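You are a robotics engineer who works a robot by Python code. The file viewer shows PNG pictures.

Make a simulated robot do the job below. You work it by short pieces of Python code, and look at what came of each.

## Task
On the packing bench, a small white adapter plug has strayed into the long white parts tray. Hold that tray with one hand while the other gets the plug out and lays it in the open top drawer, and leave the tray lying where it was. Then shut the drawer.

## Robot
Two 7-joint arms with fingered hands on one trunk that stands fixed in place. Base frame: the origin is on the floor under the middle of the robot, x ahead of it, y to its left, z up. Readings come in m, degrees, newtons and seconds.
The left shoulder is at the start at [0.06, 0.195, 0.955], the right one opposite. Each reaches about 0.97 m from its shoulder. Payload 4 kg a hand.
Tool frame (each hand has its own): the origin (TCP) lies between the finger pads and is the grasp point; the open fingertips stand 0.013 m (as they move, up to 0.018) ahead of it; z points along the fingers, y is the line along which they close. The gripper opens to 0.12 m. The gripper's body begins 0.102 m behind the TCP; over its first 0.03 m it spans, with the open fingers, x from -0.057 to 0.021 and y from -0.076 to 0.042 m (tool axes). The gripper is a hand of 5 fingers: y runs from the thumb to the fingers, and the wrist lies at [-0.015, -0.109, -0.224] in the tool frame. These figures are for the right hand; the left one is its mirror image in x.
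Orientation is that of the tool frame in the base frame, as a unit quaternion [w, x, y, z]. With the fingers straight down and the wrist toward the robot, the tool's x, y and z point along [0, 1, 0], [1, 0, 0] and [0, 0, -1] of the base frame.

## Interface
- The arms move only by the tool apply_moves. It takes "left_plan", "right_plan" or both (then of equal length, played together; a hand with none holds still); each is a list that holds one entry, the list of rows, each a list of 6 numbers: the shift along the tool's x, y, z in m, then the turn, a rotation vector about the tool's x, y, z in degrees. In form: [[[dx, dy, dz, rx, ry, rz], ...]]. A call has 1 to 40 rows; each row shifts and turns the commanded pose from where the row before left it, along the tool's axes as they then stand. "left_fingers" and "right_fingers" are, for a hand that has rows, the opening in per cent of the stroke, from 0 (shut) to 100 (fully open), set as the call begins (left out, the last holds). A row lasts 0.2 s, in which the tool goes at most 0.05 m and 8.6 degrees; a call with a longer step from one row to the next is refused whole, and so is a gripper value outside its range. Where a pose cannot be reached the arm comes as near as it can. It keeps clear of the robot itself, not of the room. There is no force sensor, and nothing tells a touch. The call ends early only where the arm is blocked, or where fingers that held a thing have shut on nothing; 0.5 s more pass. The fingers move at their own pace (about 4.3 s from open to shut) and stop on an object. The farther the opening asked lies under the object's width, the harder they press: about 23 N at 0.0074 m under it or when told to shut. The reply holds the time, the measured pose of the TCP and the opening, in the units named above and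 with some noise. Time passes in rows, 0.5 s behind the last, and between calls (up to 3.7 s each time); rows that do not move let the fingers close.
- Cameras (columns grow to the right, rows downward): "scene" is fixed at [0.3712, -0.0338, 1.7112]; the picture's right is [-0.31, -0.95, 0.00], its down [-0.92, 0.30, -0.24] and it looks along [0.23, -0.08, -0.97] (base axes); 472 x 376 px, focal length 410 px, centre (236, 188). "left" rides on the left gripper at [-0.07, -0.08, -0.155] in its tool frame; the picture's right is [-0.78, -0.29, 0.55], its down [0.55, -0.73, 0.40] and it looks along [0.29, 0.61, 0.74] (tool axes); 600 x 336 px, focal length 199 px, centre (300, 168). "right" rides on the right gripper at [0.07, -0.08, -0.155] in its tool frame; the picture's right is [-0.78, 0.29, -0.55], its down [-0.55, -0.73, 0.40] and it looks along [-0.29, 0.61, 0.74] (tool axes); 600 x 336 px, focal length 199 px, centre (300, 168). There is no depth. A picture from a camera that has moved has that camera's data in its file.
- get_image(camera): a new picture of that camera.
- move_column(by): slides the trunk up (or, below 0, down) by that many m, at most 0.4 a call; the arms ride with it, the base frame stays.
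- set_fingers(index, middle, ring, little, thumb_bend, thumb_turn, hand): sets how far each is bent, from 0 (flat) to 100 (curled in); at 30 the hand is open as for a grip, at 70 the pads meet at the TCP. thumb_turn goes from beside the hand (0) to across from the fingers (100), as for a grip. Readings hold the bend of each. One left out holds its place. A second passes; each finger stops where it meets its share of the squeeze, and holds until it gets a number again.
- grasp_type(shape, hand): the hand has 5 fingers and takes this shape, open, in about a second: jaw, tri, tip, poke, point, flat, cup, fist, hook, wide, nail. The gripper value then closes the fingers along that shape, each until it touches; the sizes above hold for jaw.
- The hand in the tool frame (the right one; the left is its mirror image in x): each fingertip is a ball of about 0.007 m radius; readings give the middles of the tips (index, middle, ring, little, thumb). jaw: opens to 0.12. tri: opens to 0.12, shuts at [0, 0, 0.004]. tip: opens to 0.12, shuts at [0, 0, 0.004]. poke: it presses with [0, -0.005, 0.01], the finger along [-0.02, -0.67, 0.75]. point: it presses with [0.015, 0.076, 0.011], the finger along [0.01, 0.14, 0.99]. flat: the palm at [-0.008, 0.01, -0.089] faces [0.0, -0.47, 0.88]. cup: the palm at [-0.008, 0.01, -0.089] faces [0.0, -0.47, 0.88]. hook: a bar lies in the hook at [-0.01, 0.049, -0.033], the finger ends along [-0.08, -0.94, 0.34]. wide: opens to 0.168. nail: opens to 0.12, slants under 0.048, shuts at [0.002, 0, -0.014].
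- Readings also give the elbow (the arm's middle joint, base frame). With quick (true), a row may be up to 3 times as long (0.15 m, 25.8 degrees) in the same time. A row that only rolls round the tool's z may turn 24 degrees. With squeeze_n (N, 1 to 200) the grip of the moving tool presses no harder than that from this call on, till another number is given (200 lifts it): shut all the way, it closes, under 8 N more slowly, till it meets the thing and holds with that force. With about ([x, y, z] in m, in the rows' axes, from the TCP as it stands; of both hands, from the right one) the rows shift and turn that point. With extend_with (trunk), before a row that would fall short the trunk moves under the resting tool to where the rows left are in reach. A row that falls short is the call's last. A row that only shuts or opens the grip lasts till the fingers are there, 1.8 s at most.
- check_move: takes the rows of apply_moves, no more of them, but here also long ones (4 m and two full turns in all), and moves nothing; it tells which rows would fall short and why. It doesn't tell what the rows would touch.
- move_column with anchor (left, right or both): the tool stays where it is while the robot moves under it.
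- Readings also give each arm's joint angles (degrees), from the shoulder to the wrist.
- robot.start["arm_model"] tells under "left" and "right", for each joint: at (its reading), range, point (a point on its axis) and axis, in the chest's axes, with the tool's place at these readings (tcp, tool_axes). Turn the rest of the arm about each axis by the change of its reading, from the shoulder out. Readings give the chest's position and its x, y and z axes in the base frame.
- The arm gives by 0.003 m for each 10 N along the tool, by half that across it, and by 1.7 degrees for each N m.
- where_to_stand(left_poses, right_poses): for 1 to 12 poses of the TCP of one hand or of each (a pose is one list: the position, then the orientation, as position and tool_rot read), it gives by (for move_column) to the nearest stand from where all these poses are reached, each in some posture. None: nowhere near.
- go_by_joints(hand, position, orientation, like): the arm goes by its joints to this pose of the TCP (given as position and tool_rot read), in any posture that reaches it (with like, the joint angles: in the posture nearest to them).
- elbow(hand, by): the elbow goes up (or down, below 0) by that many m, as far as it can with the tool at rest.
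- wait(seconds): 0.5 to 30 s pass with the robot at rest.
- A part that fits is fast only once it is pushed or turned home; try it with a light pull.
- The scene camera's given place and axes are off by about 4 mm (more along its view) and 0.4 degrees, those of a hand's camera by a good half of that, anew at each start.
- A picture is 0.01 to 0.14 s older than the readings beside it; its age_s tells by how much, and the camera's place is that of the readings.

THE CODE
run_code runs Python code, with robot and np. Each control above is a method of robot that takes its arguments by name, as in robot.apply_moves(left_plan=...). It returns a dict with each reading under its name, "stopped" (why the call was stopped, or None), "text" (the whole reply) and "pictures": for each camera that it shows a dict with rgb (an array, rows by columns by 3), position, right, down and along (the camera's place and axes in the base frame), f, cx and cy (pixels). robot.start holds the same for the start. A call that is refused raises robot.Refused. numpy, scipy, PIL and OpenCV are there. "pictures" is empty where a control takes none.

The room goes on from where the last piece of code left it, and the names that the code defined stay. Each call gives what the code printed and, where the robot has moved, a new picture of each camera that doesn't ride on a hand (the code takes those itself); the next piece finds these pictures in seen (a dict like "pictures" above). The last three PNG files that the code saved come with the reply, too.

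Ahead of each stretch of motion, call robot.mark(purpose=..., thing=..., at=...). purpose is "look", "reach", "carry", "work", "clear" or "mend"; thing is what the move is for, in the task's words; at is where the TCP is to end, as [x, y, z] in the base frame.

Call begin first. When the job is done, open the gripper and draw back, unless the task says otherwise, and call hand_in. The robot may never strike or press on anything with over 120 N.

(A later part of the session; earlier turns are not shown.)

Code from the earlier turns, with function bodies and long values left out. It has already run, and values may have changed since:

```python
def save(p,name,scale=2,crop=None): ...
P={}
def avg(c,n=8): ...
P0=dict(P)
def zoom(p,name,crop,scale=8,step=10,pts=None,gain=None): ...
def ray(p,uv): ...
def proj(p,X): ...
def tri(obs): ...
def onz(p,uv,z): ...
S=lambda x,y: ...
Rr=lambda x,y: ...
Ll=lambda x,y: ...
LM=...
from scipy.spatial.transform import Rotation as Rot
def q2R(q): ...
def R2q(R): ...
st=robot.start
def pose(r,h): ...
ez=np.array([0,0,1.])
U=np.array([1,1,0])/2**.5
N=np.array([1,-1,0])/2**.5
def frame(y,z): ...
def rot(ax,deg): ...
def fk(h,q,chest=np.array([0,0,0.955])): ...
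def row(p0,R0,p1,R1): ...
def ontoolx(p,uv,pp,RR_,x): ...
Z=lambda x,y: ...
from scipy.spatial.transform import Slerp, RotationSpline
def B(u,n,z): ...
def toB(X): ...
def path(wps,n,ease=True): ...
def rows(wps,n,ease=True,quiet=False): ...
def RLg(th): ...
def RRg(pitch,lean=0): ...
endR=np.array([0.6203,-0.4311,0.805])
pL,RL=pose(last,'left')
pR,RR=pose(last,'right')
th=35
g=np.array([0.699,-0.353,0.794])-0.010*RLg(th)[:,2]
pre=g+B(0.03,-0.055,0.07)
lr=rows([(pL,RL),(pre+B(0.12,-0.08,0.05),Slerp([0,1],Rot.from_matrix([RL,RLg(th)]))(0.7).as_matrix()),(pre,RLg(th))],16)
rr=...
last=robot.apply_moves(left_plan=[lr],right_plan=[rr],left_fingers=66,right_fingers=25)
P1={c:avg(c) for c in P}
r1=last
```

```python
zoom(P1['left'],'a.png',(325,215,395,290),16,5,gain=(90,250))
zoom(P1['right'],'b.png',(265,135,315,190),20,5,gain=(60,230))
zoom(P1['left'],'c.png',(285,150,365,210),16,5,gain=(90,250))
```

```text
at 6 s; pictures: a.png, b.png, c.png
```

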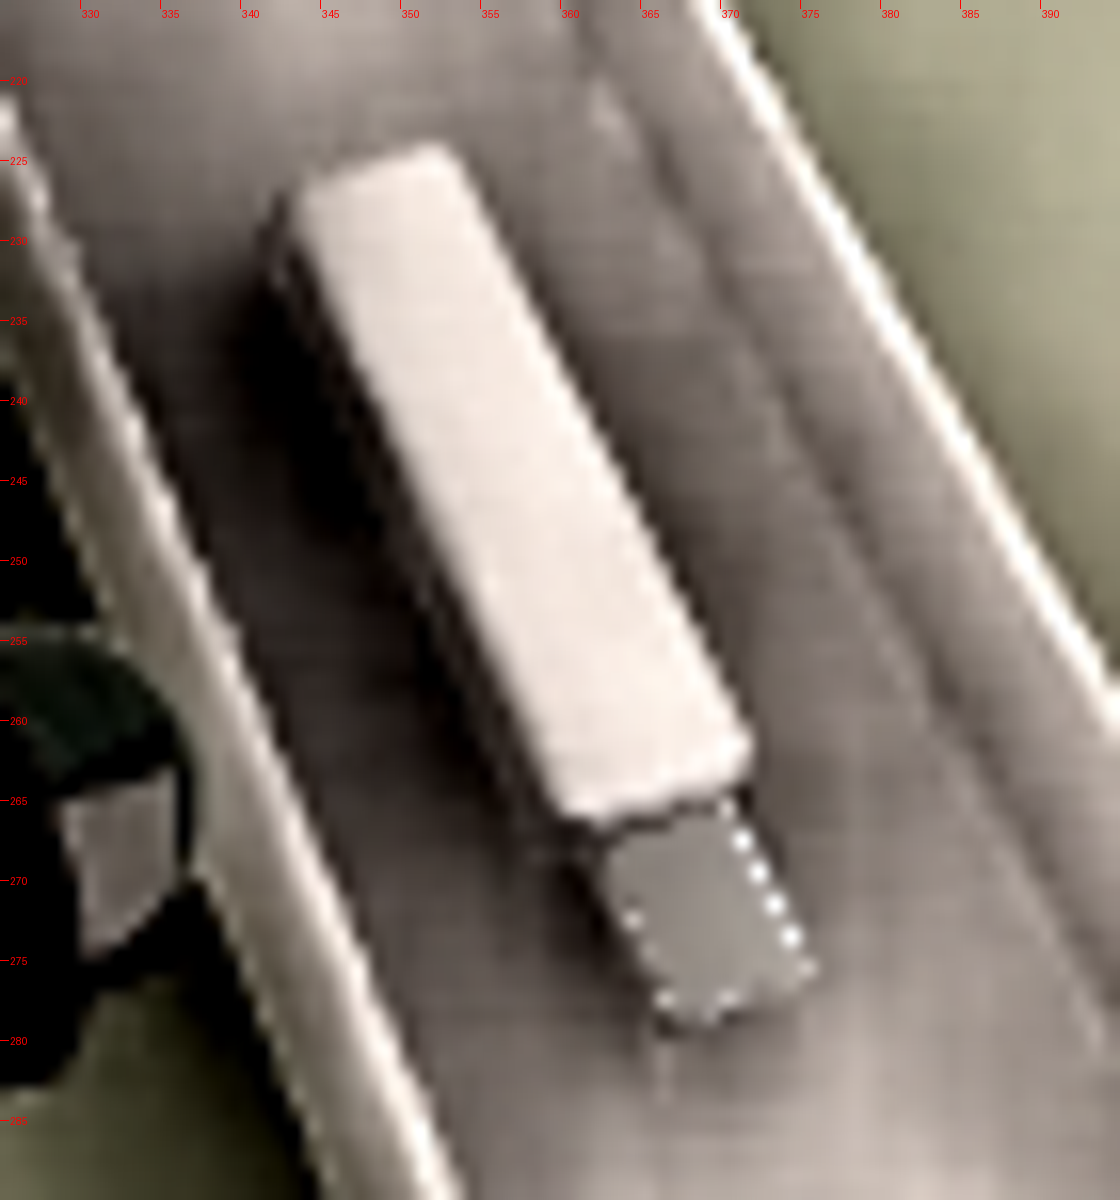

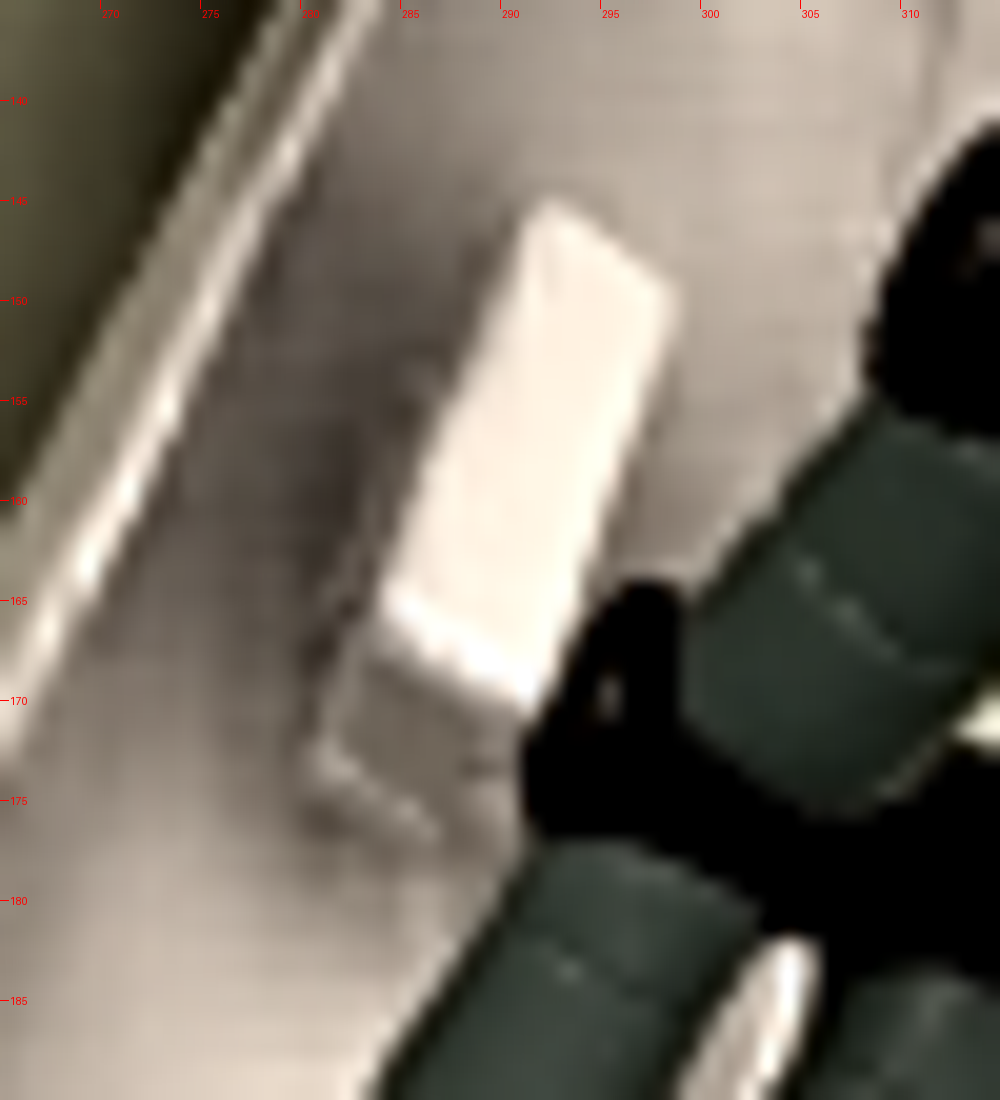

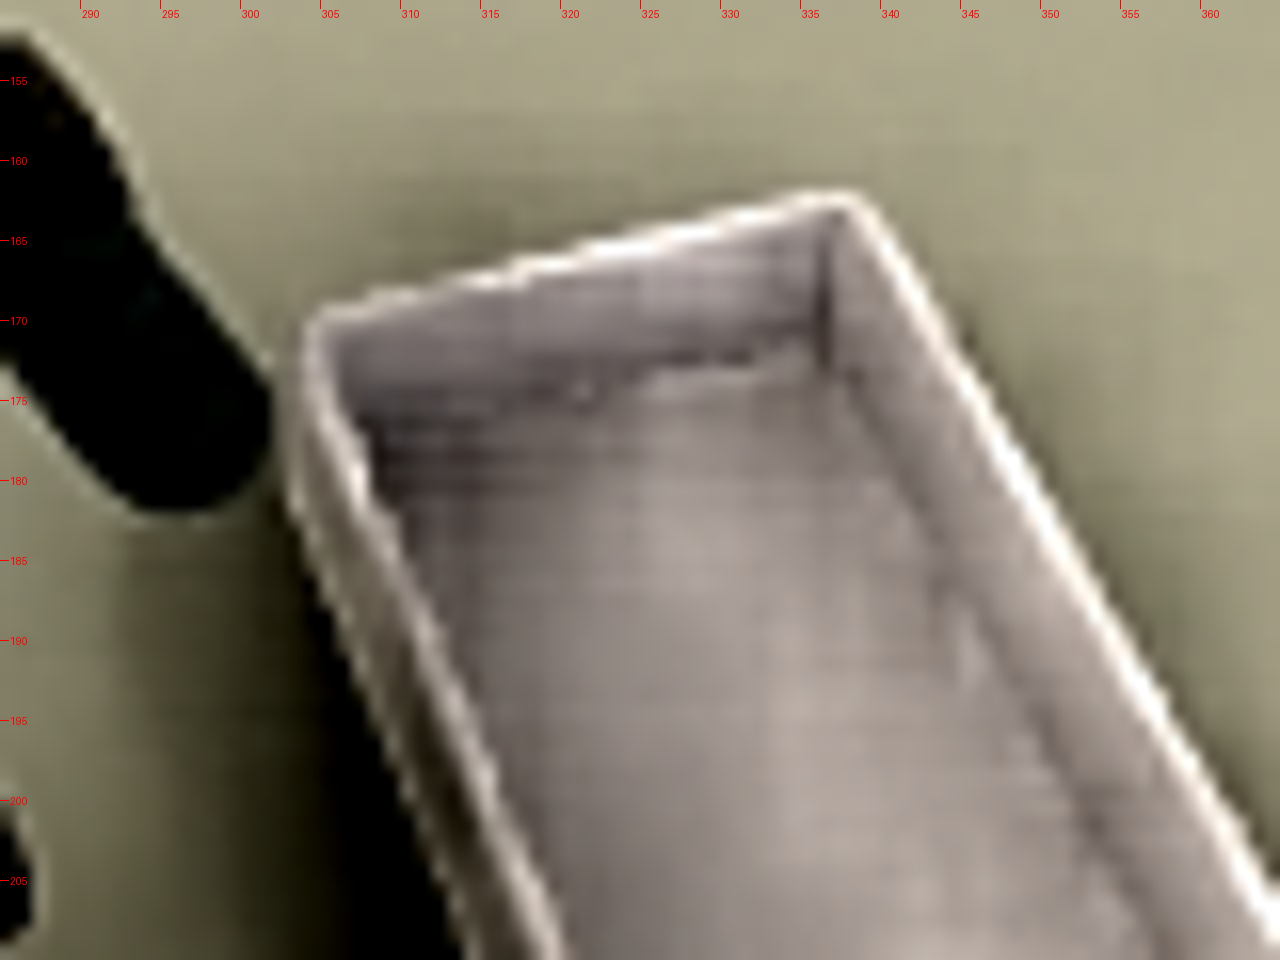

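```python
from scipy.optimize import least_squares
V={'scene':('scene',P0['scene']),'left':('left',P0['left']),'right':('right',P0['right']),'l1':('left',P1['left']),'r1':('right',P1['right'])}
L1=lambda x,y:('l1',(255+x/7,90+y/7)); R1=lambda x,y:('r1',(225+x/7,60+y/7)); S1=lambda x,y:('scene',(255+x/9,70+y/9))
La=lambda x,y:('l1',(325+x/16,215+y/16)); Ra=lambda x,y:('r1',(265+x/20,135+y/20)); Lc=lambda x,y:('l1',(285+x/16,150+y/16))
LM2={k:list(v) for k,v in LM.items()}
LM2['card_fl']+=[L1(290,75),R1(701,190)]
LM2['card_fr']+=[L1(446,321),R1(669,355)]
LM2['card_nr']+=[L1(180,389),R1(488,213)]
LM2['card_nl']+=[L1(62,123)]
LM2['tray_nl']+=[Lc(312,320),R1(507,317)]
LM2['tray_fl']+=[Lc(853,195),R1(669,447)]
LM2['tray_nr']=[S1(936,667),R1(150,1059)]
LM2['tray_fl_in']=[Lc(826,360),R1(619,488)]
LM2['plug_fl']+=[La(446,135),Ra(684,287)]
LM2['plug_nl']+=[La(285,187),Ra(535,187)]
LM2['plug_nr']=[La(562,833),Ra(378,612),S1(635,448)]
LM2['plug_fr']=[La(762,765),S1(656,412),('right',(308.7,190))]
LM2['con_nr']=[La(675,1038),Ra(313,765),S1(674,480),('right',(305.3,196))]
LM2['con_fr']=[La(823,980),S1(692,445),('right',(309.3,196))]
def tipw(r,h,i):
    p,R=pose(r,h); return p+R@np.array(r[h+'_fingertips'][i])
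KN=[(tipw(r1,'left',0),L1(287,603)),(tipw(r1,'left',0),R1(515,156)),(tipw(r1,'left',4),R1(388,380)),
    (tipw(r1,'right',0),R1(451,922)),(tipw(r1,'right',1),R1(549,982)),(tipw(r1,'right',4),S1(1108,549)),(tipw(r1,'right',0),S1(938,492)),
    (tipw(st,'right',0),('right',(304.3,161.3))),(tipw(st,'right',1),('right',(315.5,169.4))),(tipw(st,'right',2),('right',(328.9,174.6))),
    (tipw(st,'right',0),('scene',(314.3,140.4))),(tipw(st,'left',0),('scene',(88.3,186.3))),
    (tipw(st,'left',0),('left',Z(633,360))),(tipw(st,'left',1),('left',Z(563,409))),(tipw(st,'left',2),('left',Z(484,442)))]
names=list(LM2); cams=['scene','left','right']
def corr(p,e):
    Rc=np.column_stack([p['right'],p['down'],p['along']]); R2=Rc@Rot.from_rotvec(e[3:]).as_matrix()
    q=dict(p); q['position']=p['position']+Rc@e[:3]; q['right'],q['down'],q['along']=R2.T; return q
def res(x):
    E={c:x[6*i:6*i+6] for i,c in enumerate(cams)}; X=x[18:].reshape(-1,3); out=[]
    VV={k:corr(p,E[c]) for k,(c,p) in V.items()}
    for c in cams:
        s=1 if c=='scene' else 0.6
        out+=list(E[c][:3]/(0.003*s))+list(E[c][3:]/np.radians(0.3*s))
    for k,Xi in zip(names,X):
        w=1.0 if k.startswith(('handle','floor','tray_fl_in')) else 0.4
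        for v,uv in LM2[k]: out+=list((proj(VV[v],Xi)-uv)/w)
    for Xi,(v,uv) in KN: out+=list((proj(VV[v],Xi)-uv)/0.6)
    zs=[X[names.index(k)][2] for k in ('card_fl','card_fr','card_nr','card_nl','bench_corner')]
    out+=list((np.array(zs)-np.mean(zs))/0.0004)
    return np.array(out)
x0=np.r_[np.zeros(18),np.concatenate([tri([(V[v][1],uv) for v,uv in LM2[k]])[0] for k in names])]
sol=least_squares(res,x0,loss='soft_l1',x_scale=0.001)
E={c:sol.x[6*i:6*i+6] for i,c in enumerate(cams)}
for c in cams: print(c,E[c][:3],np.degrees(E[c][3:]))
VV={k:corr(p,E[c]) for k,(c,p) in V.items()}
XX=dict(zip(names,sol.x[18:].reshape(-1,3)))
for k in names: print(k,toB(XX[k]),[np.round(proj(VV[v],XX[k])-uv,1).tolist() for v,uv in LM2[k]])
print([ (v,np.round(proj(VV[v],Xi)-uv,1).tolist()) for Xi,(v,uv) in KN])
```

```text
scene [-0.0006  0.0001  0.0014] [0.0134 0.1304 0.2806]
left [ 0.0001  0.0001 -0.0031] [0.0378 0.1963 0.2308]
right [ 0.0008 -0.0031 -0.0038] [-0.352  -0.0679  0.0501]
card_fl [0.588  0.7672 0.7886] [[-0.1, -0.0], [-0.4, -0.2], [0.1, -0.0], [-0.0, 0.4], [0.5, 0.2]]
card_fr [0.4593 0.7734 0.7885] [[0.1, -0.2], [-0.3, -0.0], [0.1, 0.0], [-0.1, 0.1], [0.3, 0.0]]
card_nr [0.4558 0.698  0.7885] [[0.1, -0.1], [-0.4, 0.5], [0.1, 0.2], [0.1, -0.4], [0.3, -0.3]]
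card_nl [0.5836 0.6909 0.7886] [[0.1, -0.1], [-0.4, -0.2], [0.1, 0.1], [0.2, 0.1]]
bench_corner [0.8003 0.6022 0.7885] [[0.1, 0.2], [-0.4, -0.3]]
bench_corner_low [0.8008 0.6018 0.7603] [[0.1, -0.0], [-0.1, 0.0]]
tape [0.6323 0.5718 0.6333] [[0.0, 0.1], [0.1, -0.1], [-0.0, 0.0]]
sd_tip [0.4298 0.4579 0.6228] [[-0.3, 0.1], [-0.0, 0.2], [0.0, -0.2]]
sd_hole [0.6208 0.4484 0.6466] [[-0.2, 0.0], [-0.0, 0.1], [0.1, -0.2]]
marker_mid [0.4432 0.578  0.6264] [[0.2, -0.0], [-0.1, 0.1], [-0.1, -0.1]]
front_top_nr [0.3243 0.3637 0.7527] [[-0.2, -0.1], [0.2, -0.1], [0.1, 0.3]]
front_top_fr [0.3242 0.3773 0.752 ] [[-0.3, 0.3], [0.2, -0.1], [0.1, 0.1]]
front_top_nl [0.7427 0.3655 0.7434] [[0.0, -0.0], [-0.0, 0.0]]
front_bot_nr [0.3235 0.3632 0.6021] [[-0.1, -0.1], [-0.1, 0.2], [-0.0, -0.1]]
handle_l [0.5993 0.3293 0.6915] [[-0.1, 0.1], [-0.1, 0.2], [-0.0, -0.3]]
handle_r [0.4623 0.3295 0.6979] [[1.0, 0.3], [0.1, -0.2], [-0.3, 0.1]]
handle_r_root [0.4609 0.3617 0.6955] [[-0.1, -0.2], [0.1, 0.1]]
floor_nl [0.7194 0.3895 0.6175] [[-0.2, 0.1], [0.0, -0.2]]
tray_nl [0.3688 0.7143 0.8119] [[-0.0, -0.2], [-0.1, 0.4], [-0.4, 0.1], [0.9, 0.1]]
tray_fl [0.3678 0.7698 0.8122] [[-0.0, 0.2], [-0.4, -0.0], [0.1, 0.1], [0.4, -0.1]]
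plug_fl [0.2732 0.748  0.805 ] [[0.0, -0.1], [-0.4, 0.2], [-0.0, 0.1], [0.3, -0.0]]
plug_nl [0.2735 0.7342 0.8042] [[0.0, 0.1], [-0.1, 0.5], [-0.2, -0.1], [0.6, 0.1]]
tray_nr [0.1322 0.7132 0.8102] [[0.0, -0.4], [-0.1, -0.0]]
tray_fl_in [0.3615 0.7663 0.7956] [[-0.1, 0.1], [0.2, 0.1]]
plug_nr [0.2252 0.7343 0.8029] [[1.0, -0.1], [-0.2, -0.1], [-0.3, 1.0]]
plug_fr [0.2249 0.7479 0.805 ] [[0.0, 0.0], [-0.0, -0.0], [0.0, -0.0]]
con_nr [0.2124 0.7354 0.7998] [[-0.1, -0.2], [-0.1, -0.0], [0.2, -0.1], [0.1, 0.9]]
con_fr [0.2122 0.7465 0.8003] [[-0.0, 0.1], [0.2, -0.2], [-0.2, -0.2]]
[('l1', [-1.2, -1.0]), ('r1', [0.5, -1.7]), ('r1', [0.5, -3.7]), ('r1', [-0.0, 0.0]), ('r1', [1.5, -0.1]), ('scene', [-0.2, 0.1]), ('scene', [0.2, 0.8]), ('right', [-1.0, 0.1]), ('right', [-1.1, -0.2]), ('right', [-0.5, 0.2]), ('scene', [-0.5, -0.2]), ('scene', [0.7, 0.3]), ('left', [0.3, 0.3]), ('left', [0.2, -0.0]), ('left', [-0.0, 0.3])]
at 6 s; pictures: none, as the robot has not moved
```

```python
def ball(p,X,r=0.007,n=24):
    d=X-p['position']; d/=np.linalg.norm(d); a=np.cross(d,p['down']); a/=np.linalg.norm(a); b=np.cross(d,a)
    return [proj(p,X+r*(a*np.cos(t)+b*np.sin(t))) for t in np.linspace(0,2*np.pi,n,endpoint=False)]+[proj(p,X)]
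rr_=robot.get_image(camera='left'); print(rr_.keys())
def tipsov(p,r):
    o=[]
    for h,ii in (('left',(0,4)),('right',(0,1,4))):
        for i in ii: o+=ball(p,tipw(r,h,i))
    return o
zoom(VV['r1'],'a.png',(235,0,325,130),10,10,pts=tipsov(VV['r1'],r1)+sum([ball(VV['r1'],tipw(r1,'left',i)) for i in (1,2,3)],[]),gain=(0,200))
zoom(VV['l1'],'b.png',(275,160,355,295),10,10,pts=tipsov(VV['l1'],r1))
zoom(VV['r1'],'c.png',(255,160,335,265),12,10,pts=tipsov(VV['r1'],r1))
```

```text
dict_keys(['stopped', 'text', 'taken', 'pictures'])
at 6 s; pictures: a.png, b.png, c.png
```

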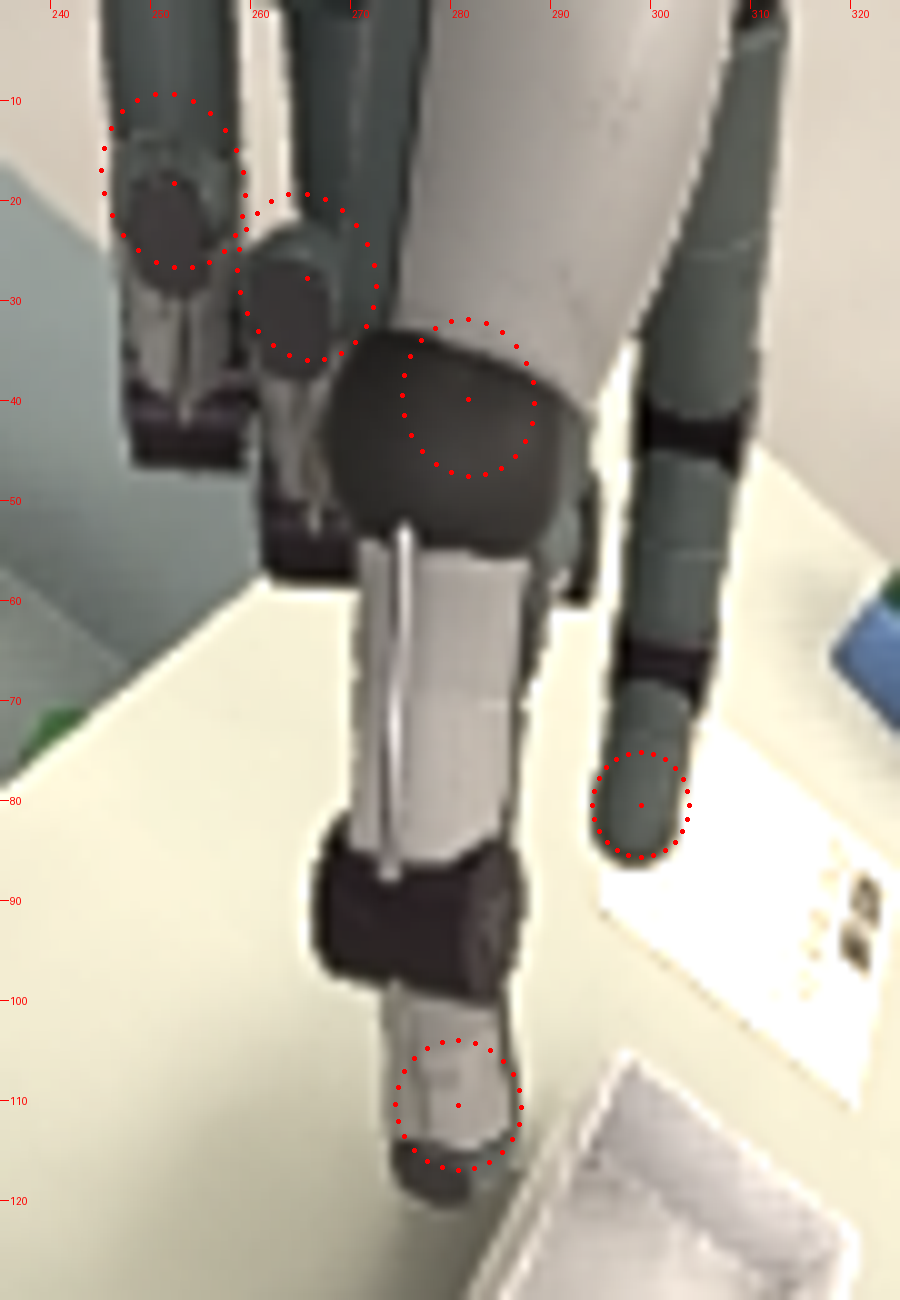

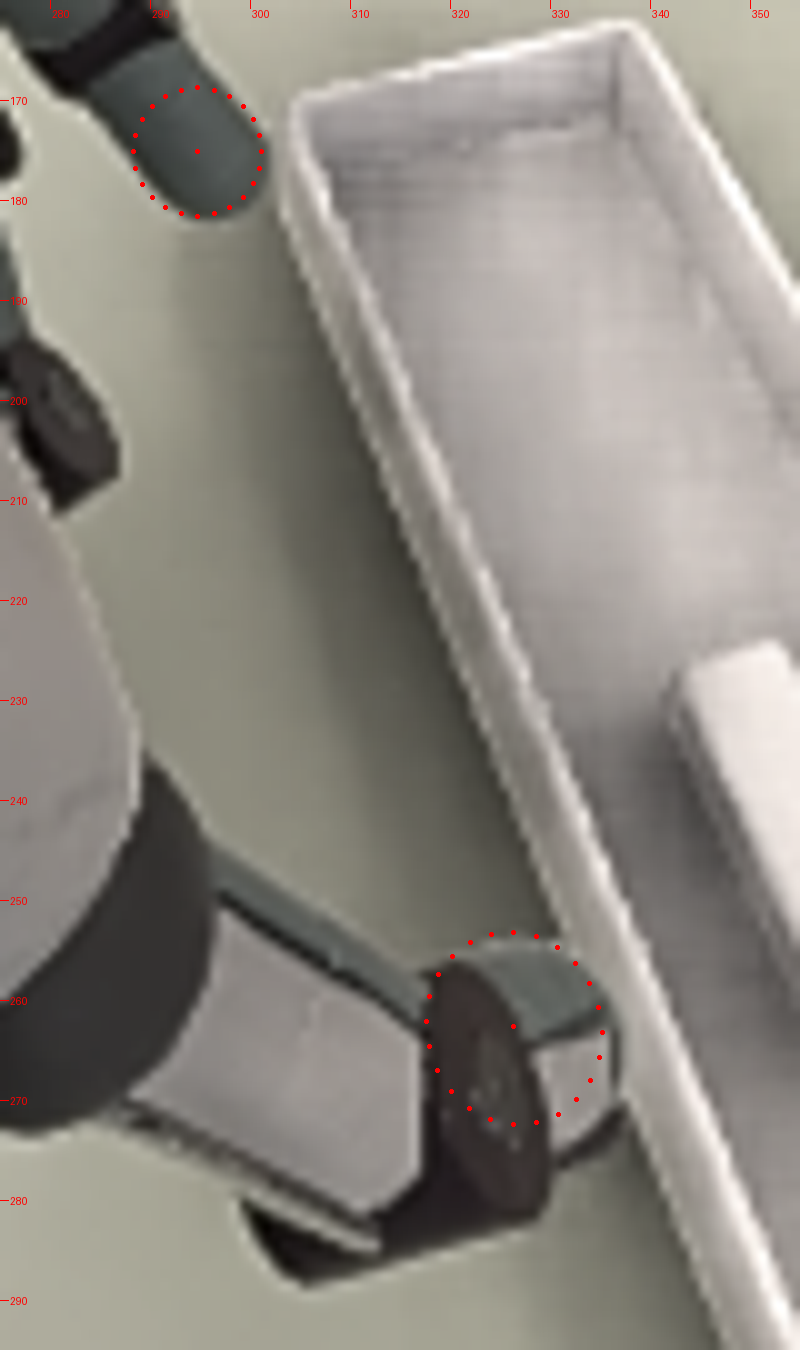

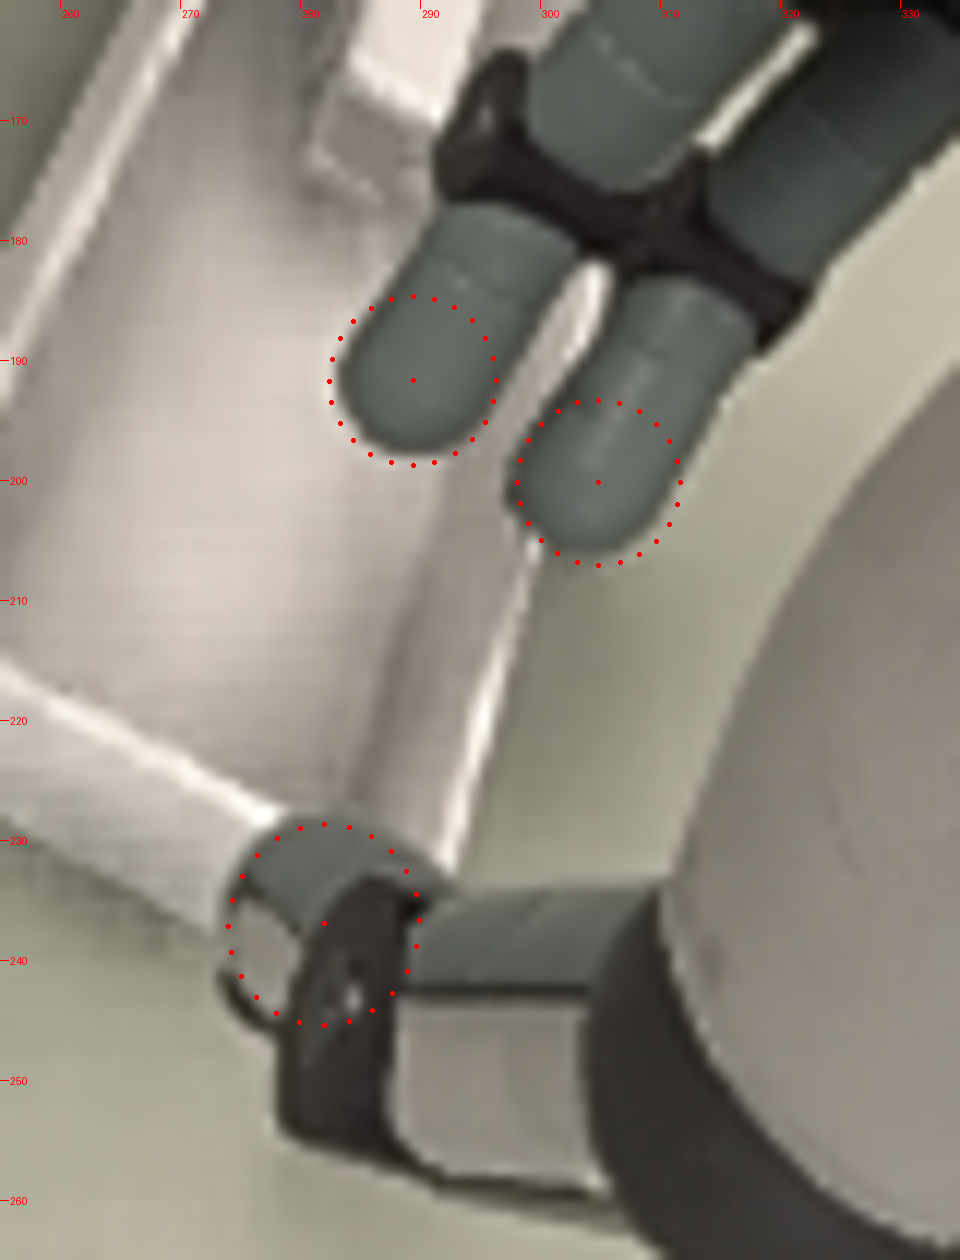

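```python
def onplane(p,uv,ax,val):
    o,d=ray(p,uv); return toB(o+d*(val-o@ax)/(d@ax))
for o in [La(880,570),La(680,170),Lc(1090,820),Lc(900,470),R1(425,1100)]: print('far floor line',onplane(VV[o[0]],o[1],N,0.768),toB(onz(VV[o[0]],o[1],0.7915)))
for o in [Lc(700,362),Lc(500,400),R1(550,440)]: print('end floor line',onplane(VV[o[0]],o[1],U,0.367),toB(onz(VV[o[0]],o[1],0.7915)))
for o in [Lc(400,770),La(310,1160),R1(230,790),R1(360,540)]: print('near outer bottom',onplane(VV[o[0]],o[1],N,0.7126),toB(onz(VV[o[0]],o[1],0.7885)))
for o in [R1(220,1185),R1(110,1120)]: print('end outer bottom',onplane(VV[o[0]],o[1],U,0.131),toB(onz(VV[o[0]],o[1],0.7885)))
for o in [R1(260,1118),R1(360,1170),R1(495,1100),R1(200,940),La(1030,560),La(200,580)]: print('rim',toB(onz(VV[o[0]],o[1],0.8115)))
def boxpts(u0,u1,n0,n1,z0,z1,k=8):
    o=[]
    for z in (z0,z1):
        for t in np.linspace(0,1,k):
            o+=[B(u0+(u1-u0)*t,n0,z),B(u0+(u1-u0)*t,n1,z),B(u0,n0+(n1-n0)*t,z),B(u1,n0+(n1-n0)*t,z)]
    return o
M=boxpts(0.225,0.2734,0.7342,0.748,0.7925,0.8035)+boxpts(0.2123,0.225,0.7354,0.7468,0.7957,0.8003,4)
zoom(VV['l1'],'a.png',(325,215,395,290),16,5,gain=(40,250),pts=[proj(VV['l1'],X) for X in M])
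zoom(VV['r1'],'b.png',(265,135,315,190),20,5,gain=(60,230),pts=[proj(VV['r1'],X) for X in M])
zoom(VV['right'],'c.png',(280,160,325,205),22,5,gain=(40,250),pts=[proj(VV['right'],X) for X in M])
```

```text
far floor line [0.236 0.768 0.794] [0.2365 0.7692 0.7915]
far floor line [0.2677 0.768  0.7973] [0.2695 0.7707 0.7915]
far floor line [0.307  0.768  0.7947] [0.3085 0.7695 0.7915]
far floor line [0.3472 0.768  0.7952] [0.3495 0.7698 0.7915]
far floor line [0.1646 0.768  0.7872] [0.1618 0.7661 0.7915]
end floor line [0.367  0.7557 0.7927] [0.3679 0.7562 0.7915]
end floor line [0.367  0.7342 0.7946] [0.3692 0.7352 0.7915]
end floor line [0.367  0.7435 0.7904] [0.3653 0.7431 0.7915]
near outer bottom [0.3338 0.7126 0.7879] [0.3335 0.7125 0.7885]
near outer bottom [0.2144 0.7126 0.7833] [0.2139 0.7114 0.7885]
near outer bottom [0.2156 0.7126 0.7703] [0.2006 0.7094 0.7885]
near outer bottom [0.3062 0.7126 0.7706] [0.2843 0.7095 0.7885]
end outer bottom [0.131  0.7373 0.7882] [0.1309 0.7372 0.7885]
end outer bottom [0.131  0.7162 0.7899] [0.1317 0.7166 0.7885]
rim [0.1319 0.7319 0.8115]
rim [0.1325 0.75   0.8115]
rim [0.1559 0.7694 0.8115]
rim [0.1532 0.712  0.8115]
rim [0.2303 0.7703 0.8115]
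rim [0.2463 0.7139 0.8115]
at 6 s; pictures: a.png, b.png, c.png
```

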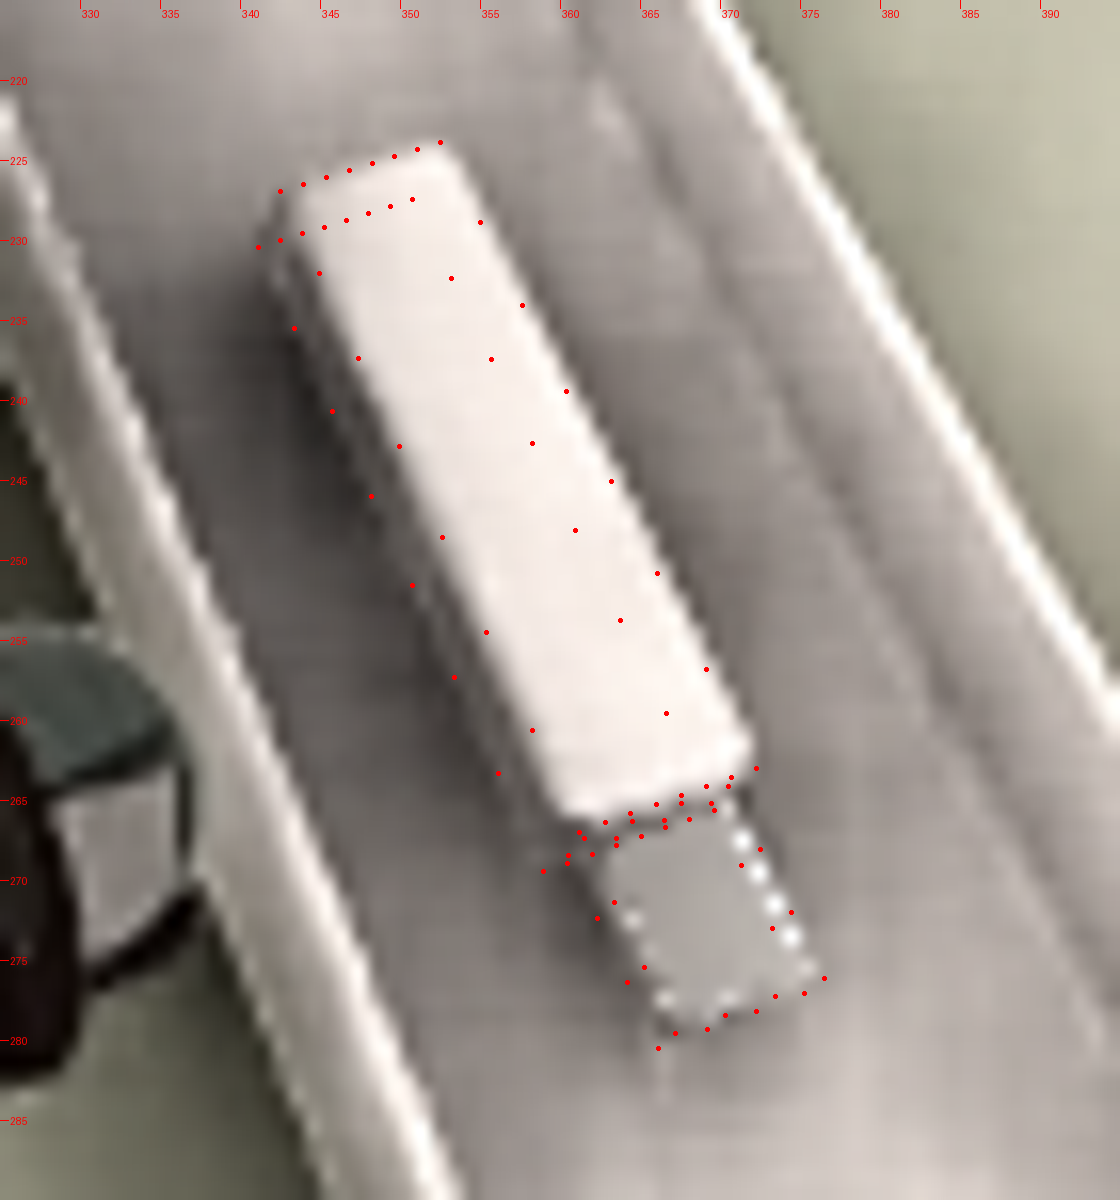

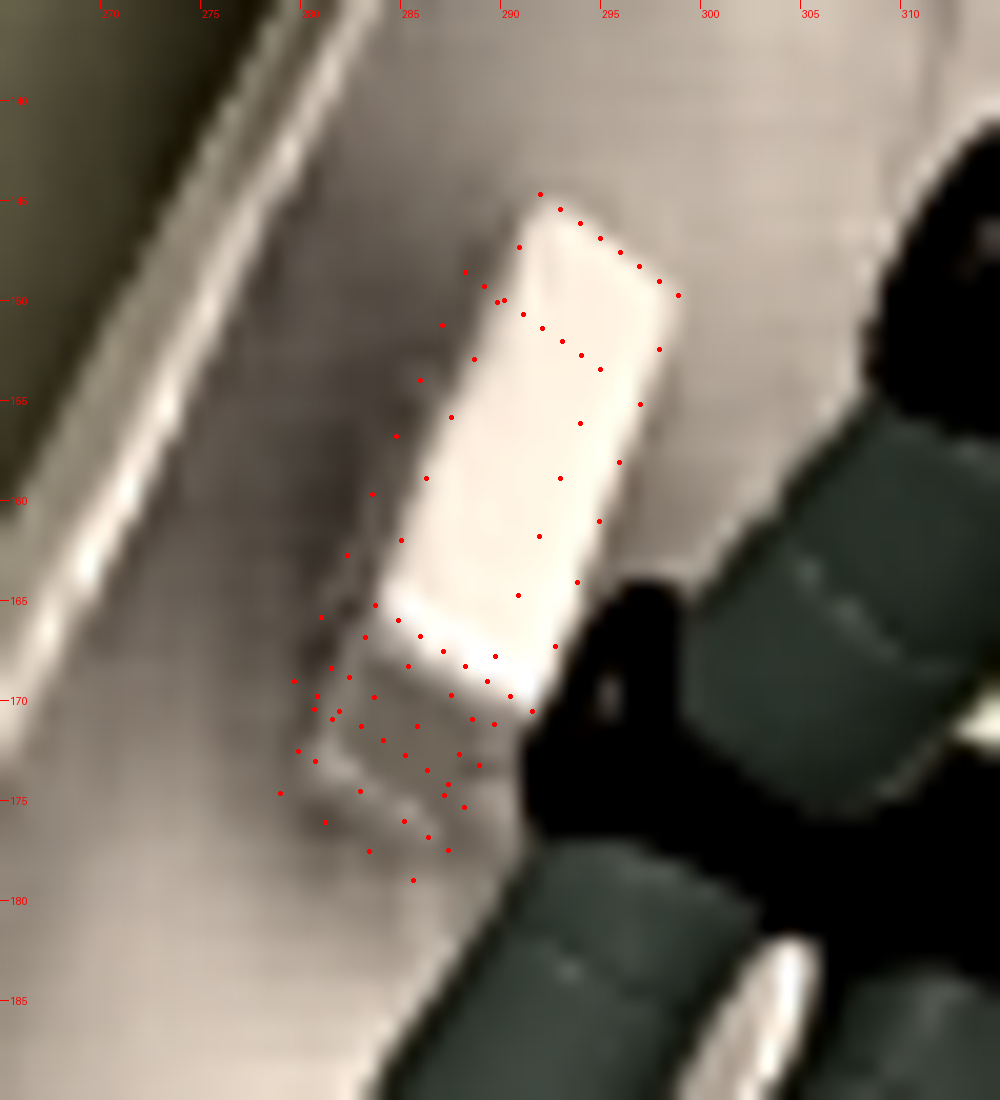

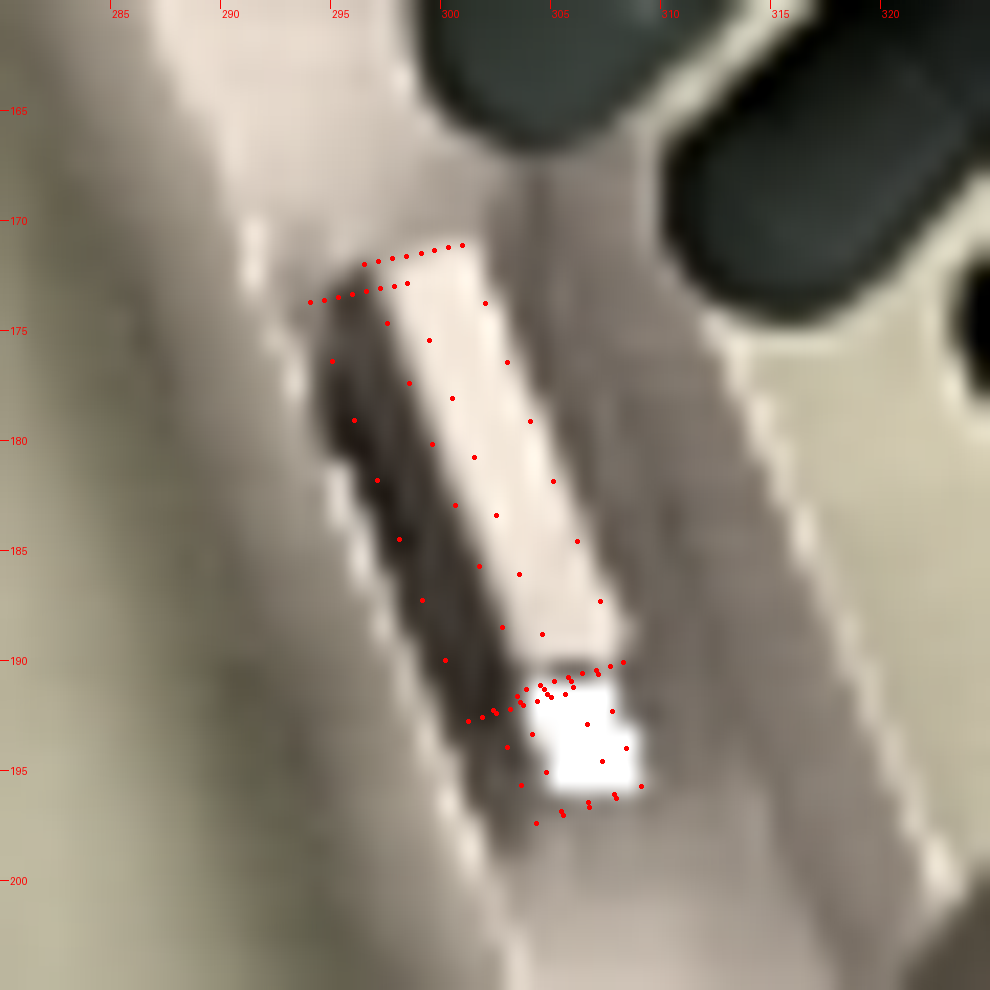

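```python
pR,RR=pose(last,'right')
Rh=RRg(5); pH=B(0.132,0.7413,0.8025)-0.004*Rh[:,2]
robot.mark(purpose="reach",thing="long white parts tray",at=[float(v) for v in pH])
last=robot.apply_moves(right_plan=[rows([(pR,RR),(pH,Rh)],5)],right_fingers=17)
print(last['stopped'],toB(pose(last,'right')[0]),toB(pH),[toB(tipw(last,'right',i)) for i in (0,1,4)])
if last['stopped'] is None and np.linalg.norm(pose(last,'right')[0]-pH)<0.003:
    last=robot.apply_moves(right_plan=[[[0]*6]],right_fingers=0,squeeze_n=8)
print(last['text']); print([toB(tipw(last,'right',i)) for i in (0,1,4)])
P2={c:corr(avg(c,5),E[c]) for c in P}; r2=last
zoom(P2['left'],'a.png',(260,140,480,336),5,20,pts=[proj(P2['left'],X) for X in M])
zoom(P2['right'],'b.png',(200,20,400,290),4,20,pts=[proj(P2['right'],X) for X in M])
```

```text
max step 0.0116 0.81
None [0.1324 0.74   0.8061] [0.1317 0.7413 0.8065] [array([0.1497, 0.7309, 0.8028]), array([0.1505, 0.7485, 0.803 ]), array([0.1159, 0.7413, 0.8004])]
time: 9.5
left_position: [0.6771, -0.2897, 0.874]
left_tool_rot: [0.279, 0.364, 0.881, -0.116]
left_gripper_width: 0.0795
left_shape: tip
left_bend: [44.0, 93.0, 95.0, 96.0, 43.0, 100.0]
left_fingertips: [[-0.0004, 0.0457, 0.0046], [0.008, -0.0072, -0.0557], [0.024, -0.0099, -0.0658], [0.0366, -0.0116, -0.0733], [0.0002, -0.0475, 0.004]]
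left_joint angles: [-47.7, 62.1, 0.5, 76.6, -77.1, 52.6, 153.0]
left_elbow: [0.2817, 0.0135, 1.1623]
right_position: [0.6173, -0.4295, 0.8062]
right_tool_rot: [0.016, 0.383, 0.923, 0.04]
right_gripper_width: 0.0004
right_shape: tri
right_bend: [70.0, 70.0, 97.0, 98.0, 69.0, 100.0]
right_fingertips: [[0.0091, 0.0042, 0.0033], [-0.0086, 0.0051, 0.0038], [-0.0244, -0.0096, -0.0691], [-0.0373, -0.011, -0.076], [0.0003, -0.0088, 0.0028]]
right_joint angles: [24.8, 31.5, -0.9, 76.5, 28.2, 53.4, -89.1]
right_elbow: [0.2556, -0.3773, 1.1865]
right joints allow a turn about the tool's z of: [60.0, -90.0]
trunk travel left (down, up): [-0.377, 0.213]
chest position: [0.0016, -0.0017, 0.9544]
chest axes: [[1.0, 0.0, -0.0022], [0.0, 1.0, 0.002], [0.0022, -0.002, 1.0]]
[array([0.1373, 0.7311, 0.8033]), array([0.1382, 0.7488, 0.8028]), array([0.1243, 0.7399, 0.8027])]
at 10 s; pictures: scene, a.png, b.png
```

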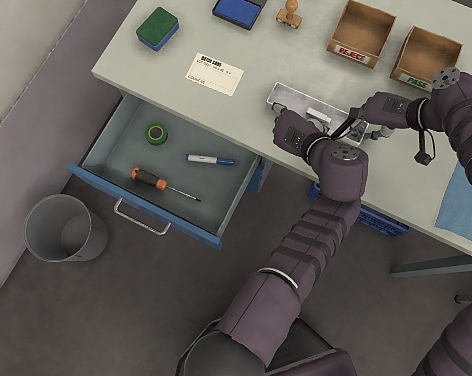

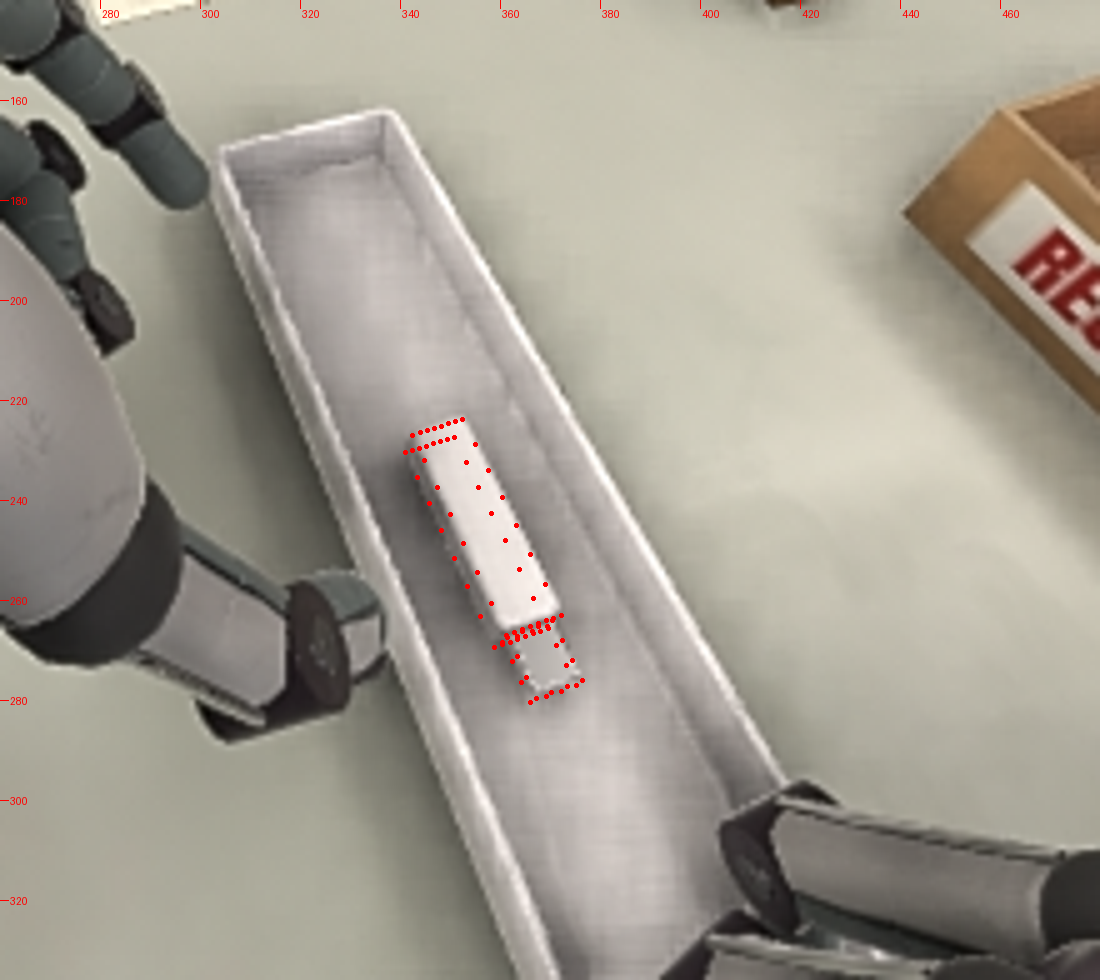

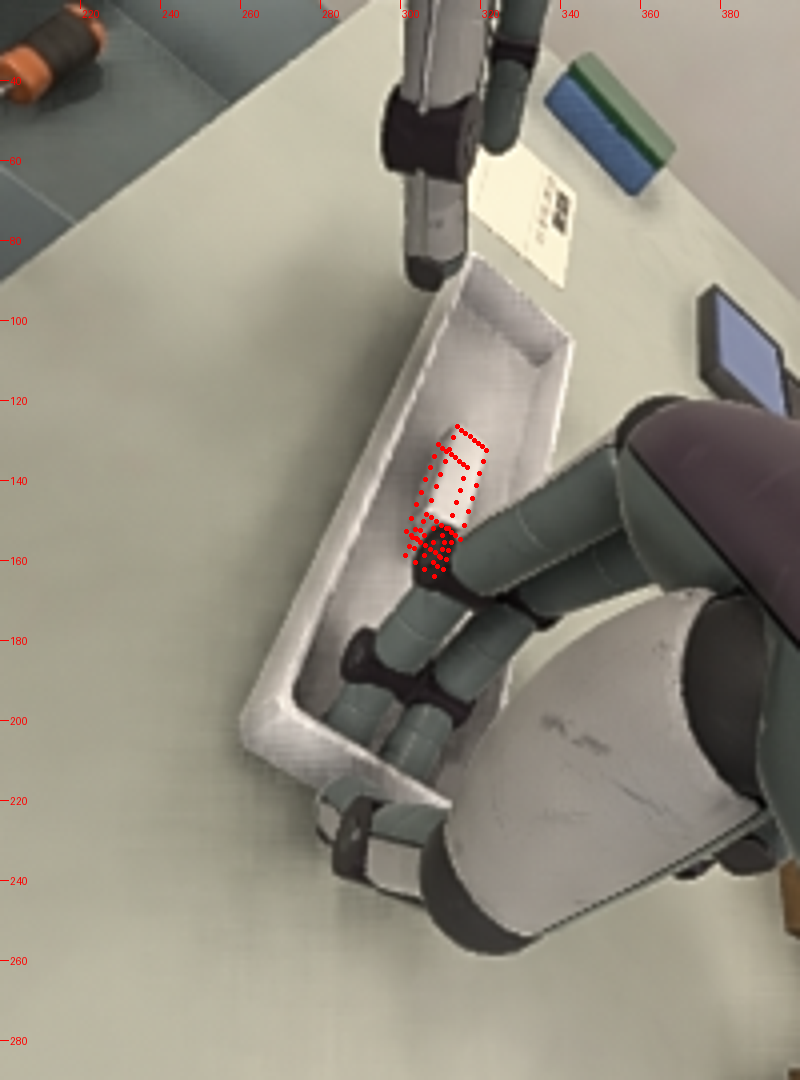

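```python
pL,RL=pose(last,'left')
def ontooly(p,uv,pp,RR_,y):
    o,d=ray(p,uv); o=RR_.T@(o-pp); d=RR_.T@d; t=(y-o[1])/d[1]; return o+d*t
K={}
for nm,uv,y in [('mid',(293.5,60.5),0.003),('ring_o',(261.3,58.3),-0.001),('little_o',(248,46.7),-0.002),('little_i',(259.3,46.7),-0.002),('thIP',(266.8,96.5),-0.048),('nail',(275,118.5),-0.05),('nail2',(279,120.5),-0.05)]:
    K[nm]=ontooly(VV['r1'],uv,pL,RL,y); print(nm,K[nm])
K['mid_o']=K['mid']+[0.015,0,0]
for th in (30,32,33,35,37):
    Rg=RLg(th); g=B(0.2437,0.7411,0.7995)-Rg@np.array([0,-0.0009,0.0043])
    w=g+Rg@np.array([0.015,-0.109,-0.224])
    print(th,np.linalg.norm(w-np.array([0.0604,0.1931,0.9544])).round(4),{k:toB(g+Rg@v)[1:].round(4).tolist() for k,v in K.items()})
```

```text
mid [-0.0022  0.003  -0.0339]
ring_o [ 0.0358 -0.001  -0.0342]
little_o [ 0.0501 -0.002  -0.0454]
little_i [ 0.0364 -0.002  -0.0463]
thIP [ 0.0152 -0.048  -0.0109]
nail [ 0.007  -0.05    0.0135]
nail2 [ 0.0023 -0.05    0.0154]
30 0.71 {'mid': [0.7239, 0.8336], 'ring_o': [0.6909, 0.815], 'little_o': [0.6729, 0.8175], 'little_i': [0.6843, 0.8252], 'thIP': [0.7204, 0.805], 'nail': [0.7396, 0.7881], 'nail2': [0.7446, 0.7888], 'mid_o': [0.7109, 0.8261]}
32 0.7033 {'mid': [0.7227, 0.833], 'ring_o': [0.6903, 0.8132], 'little_o': [0.6723, 0.8151], 'little_i': [0.6834, 0.8232], 'thIP': [0.7202, 0.8043], 'nail': [0.74, 0.788], 'nail2': [0.745, 0.7889], 'mid_o': [0.71, 0.8251]}
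33 0.7 {'mid': [0.7221, 0.8327], 'ring_o': [0.6901, 0.8123], 'little_o': [0.672, 0.8139], 'little_i': [0.683, 0.8222], 'thIP': [0.7201, 0.8039], 'nail': [0.7402, 0.788], 'nail2': [0.7452, 0.789], 'mid_o': [0.7095, 0.8245]}
35 0.6935 {'mid': [0.721, 0.832], 'ring_o': [0.6897, 0.8105], 'little_o': [0.6716, 0.8115], 'little_i': [0.6823, 0.8201], 'thIP': [0.72, 0.8032], 'nail': [0.7406, 0.788], 'nail2': [0.7456, 0.7891], 'mid_o': [0.7087, 0.8234]}
37 0.6872 {'mid': [0.7199, 0.8313], 'ring_o': [0.6893, 0.8087], 'little_o': [0.6712, 0.809], 'little_i': [0.6816, 0.8181], 'thIP': [0.7199, 0.8025], 'nail': [0.741, 0.788], 'nail2': [0.7459, 0.7893], 'mid_o': [0.7079, 0.8223]}
at 10 s; pictures: none, as the robot has not moved
```

```python
Rg=RLg(35); g=B(0.2434,0.7411,0.8005)-Rg@np.array([0,0,0.0043])
robot.mark(purpose="reach",thing="small white adapter plug",at=[float(v) for v in g])
lr=rows([(pL,RL),(g+B(0.001,-0.006,0.028),Rg),(g,Rg)],9)
print(robot.check_move(left_plan=[lr])['text'].split('\n')[0])
last=robot.apply_moves(left_plan=[lr],left_fingers=62)
print(last['text']); print(toB(g),toB(pose(last,'left')[0]),[toB(tipw(last,'left',i)) for i in (0,4)])
P3={c:corr(avg(c,5),E[c]) for c in P}; r3=last
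save(P3['left'],'c.png',2)
zoom(P3['left'],'a.png',(260,140,380,290),8,10,pts=[proj(P3['left'],X) for X in M]+tipsov(P3['left'],last))
zoom(P3['right'],'b.png',(270,80,360,200),10,10,pts=[proj(P3['right'],X) for X in M])
```

```text
max step 0.0145 0.04
every row is in reach
time: 12.0
left_position: [0.6941, -0.3505, 0.8061]
left_tool_rot: [0.277, 0.365, 0.881, -0.116]
left_gripper_width: 0.0745
left_shape: tip
left_bend: [45.0, 93.0, 95.0, 96.0, 45.0, 100.0]
left_fingertips: [[0.0007, 0.0446, 0.0047], [0.008, -0.0072, -0.0557], [0.024, -0.0099, -0.0658], [0.0366, -0.0116, -0.0733], [-0.0011, -0.0447, 0.0043]]
left_joint angles: [-48.3, 79.7, 1.8, 54.9, -74.8, 54.9, 148.5]
left_elbow: [0.2947, -0.0451, 1.0715]
right_position: [0.6174, -0.4295, 0.806]
right_tool_rot: [0.017, 0.383, 0.923, 0.04]
right_gripper_width: 0.0
right_shape: tri
right_bend: [70.0, 70.0, 100.0, 100.0, 69.0, 100.0]
right_fingertips: [[0.0088, 0.0054, 0.0051], [-0.0075, 0.0055, 0.0048], [-0.0237, -0.0054, -0.0777], [-0.0379, -0.0075, -0.0828], [0.0003, -0.0088, 0.0028]]
right_joint angles: [24.8, 31.5, -0.9, 76.6, 28.2, 53.4, -89.1]
right_elbow: [0.2556, -0.3773, 1.1865]
left joints allow a turn about the tool's z of: [60.0, -10.0]
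trunk travel left (down, up): [-0.377, 0.213]
chest position: [0.0015, -0.0018, 0.9544]
chest axes: [[1.0, 0.0, -0.0021], [0.0, 1.0, 0.0021], [0.0021, -0.0021, 1.0]]
[0.2434 0.7386 0.804 ] [0.243  0.7386 0.8061] [array([0.2876, 0.7408, 0.8017]), array([0.1983, 0.742 , 0.8033])]
at 12 s; pictures: scene, c.png, a.png, b.png
```

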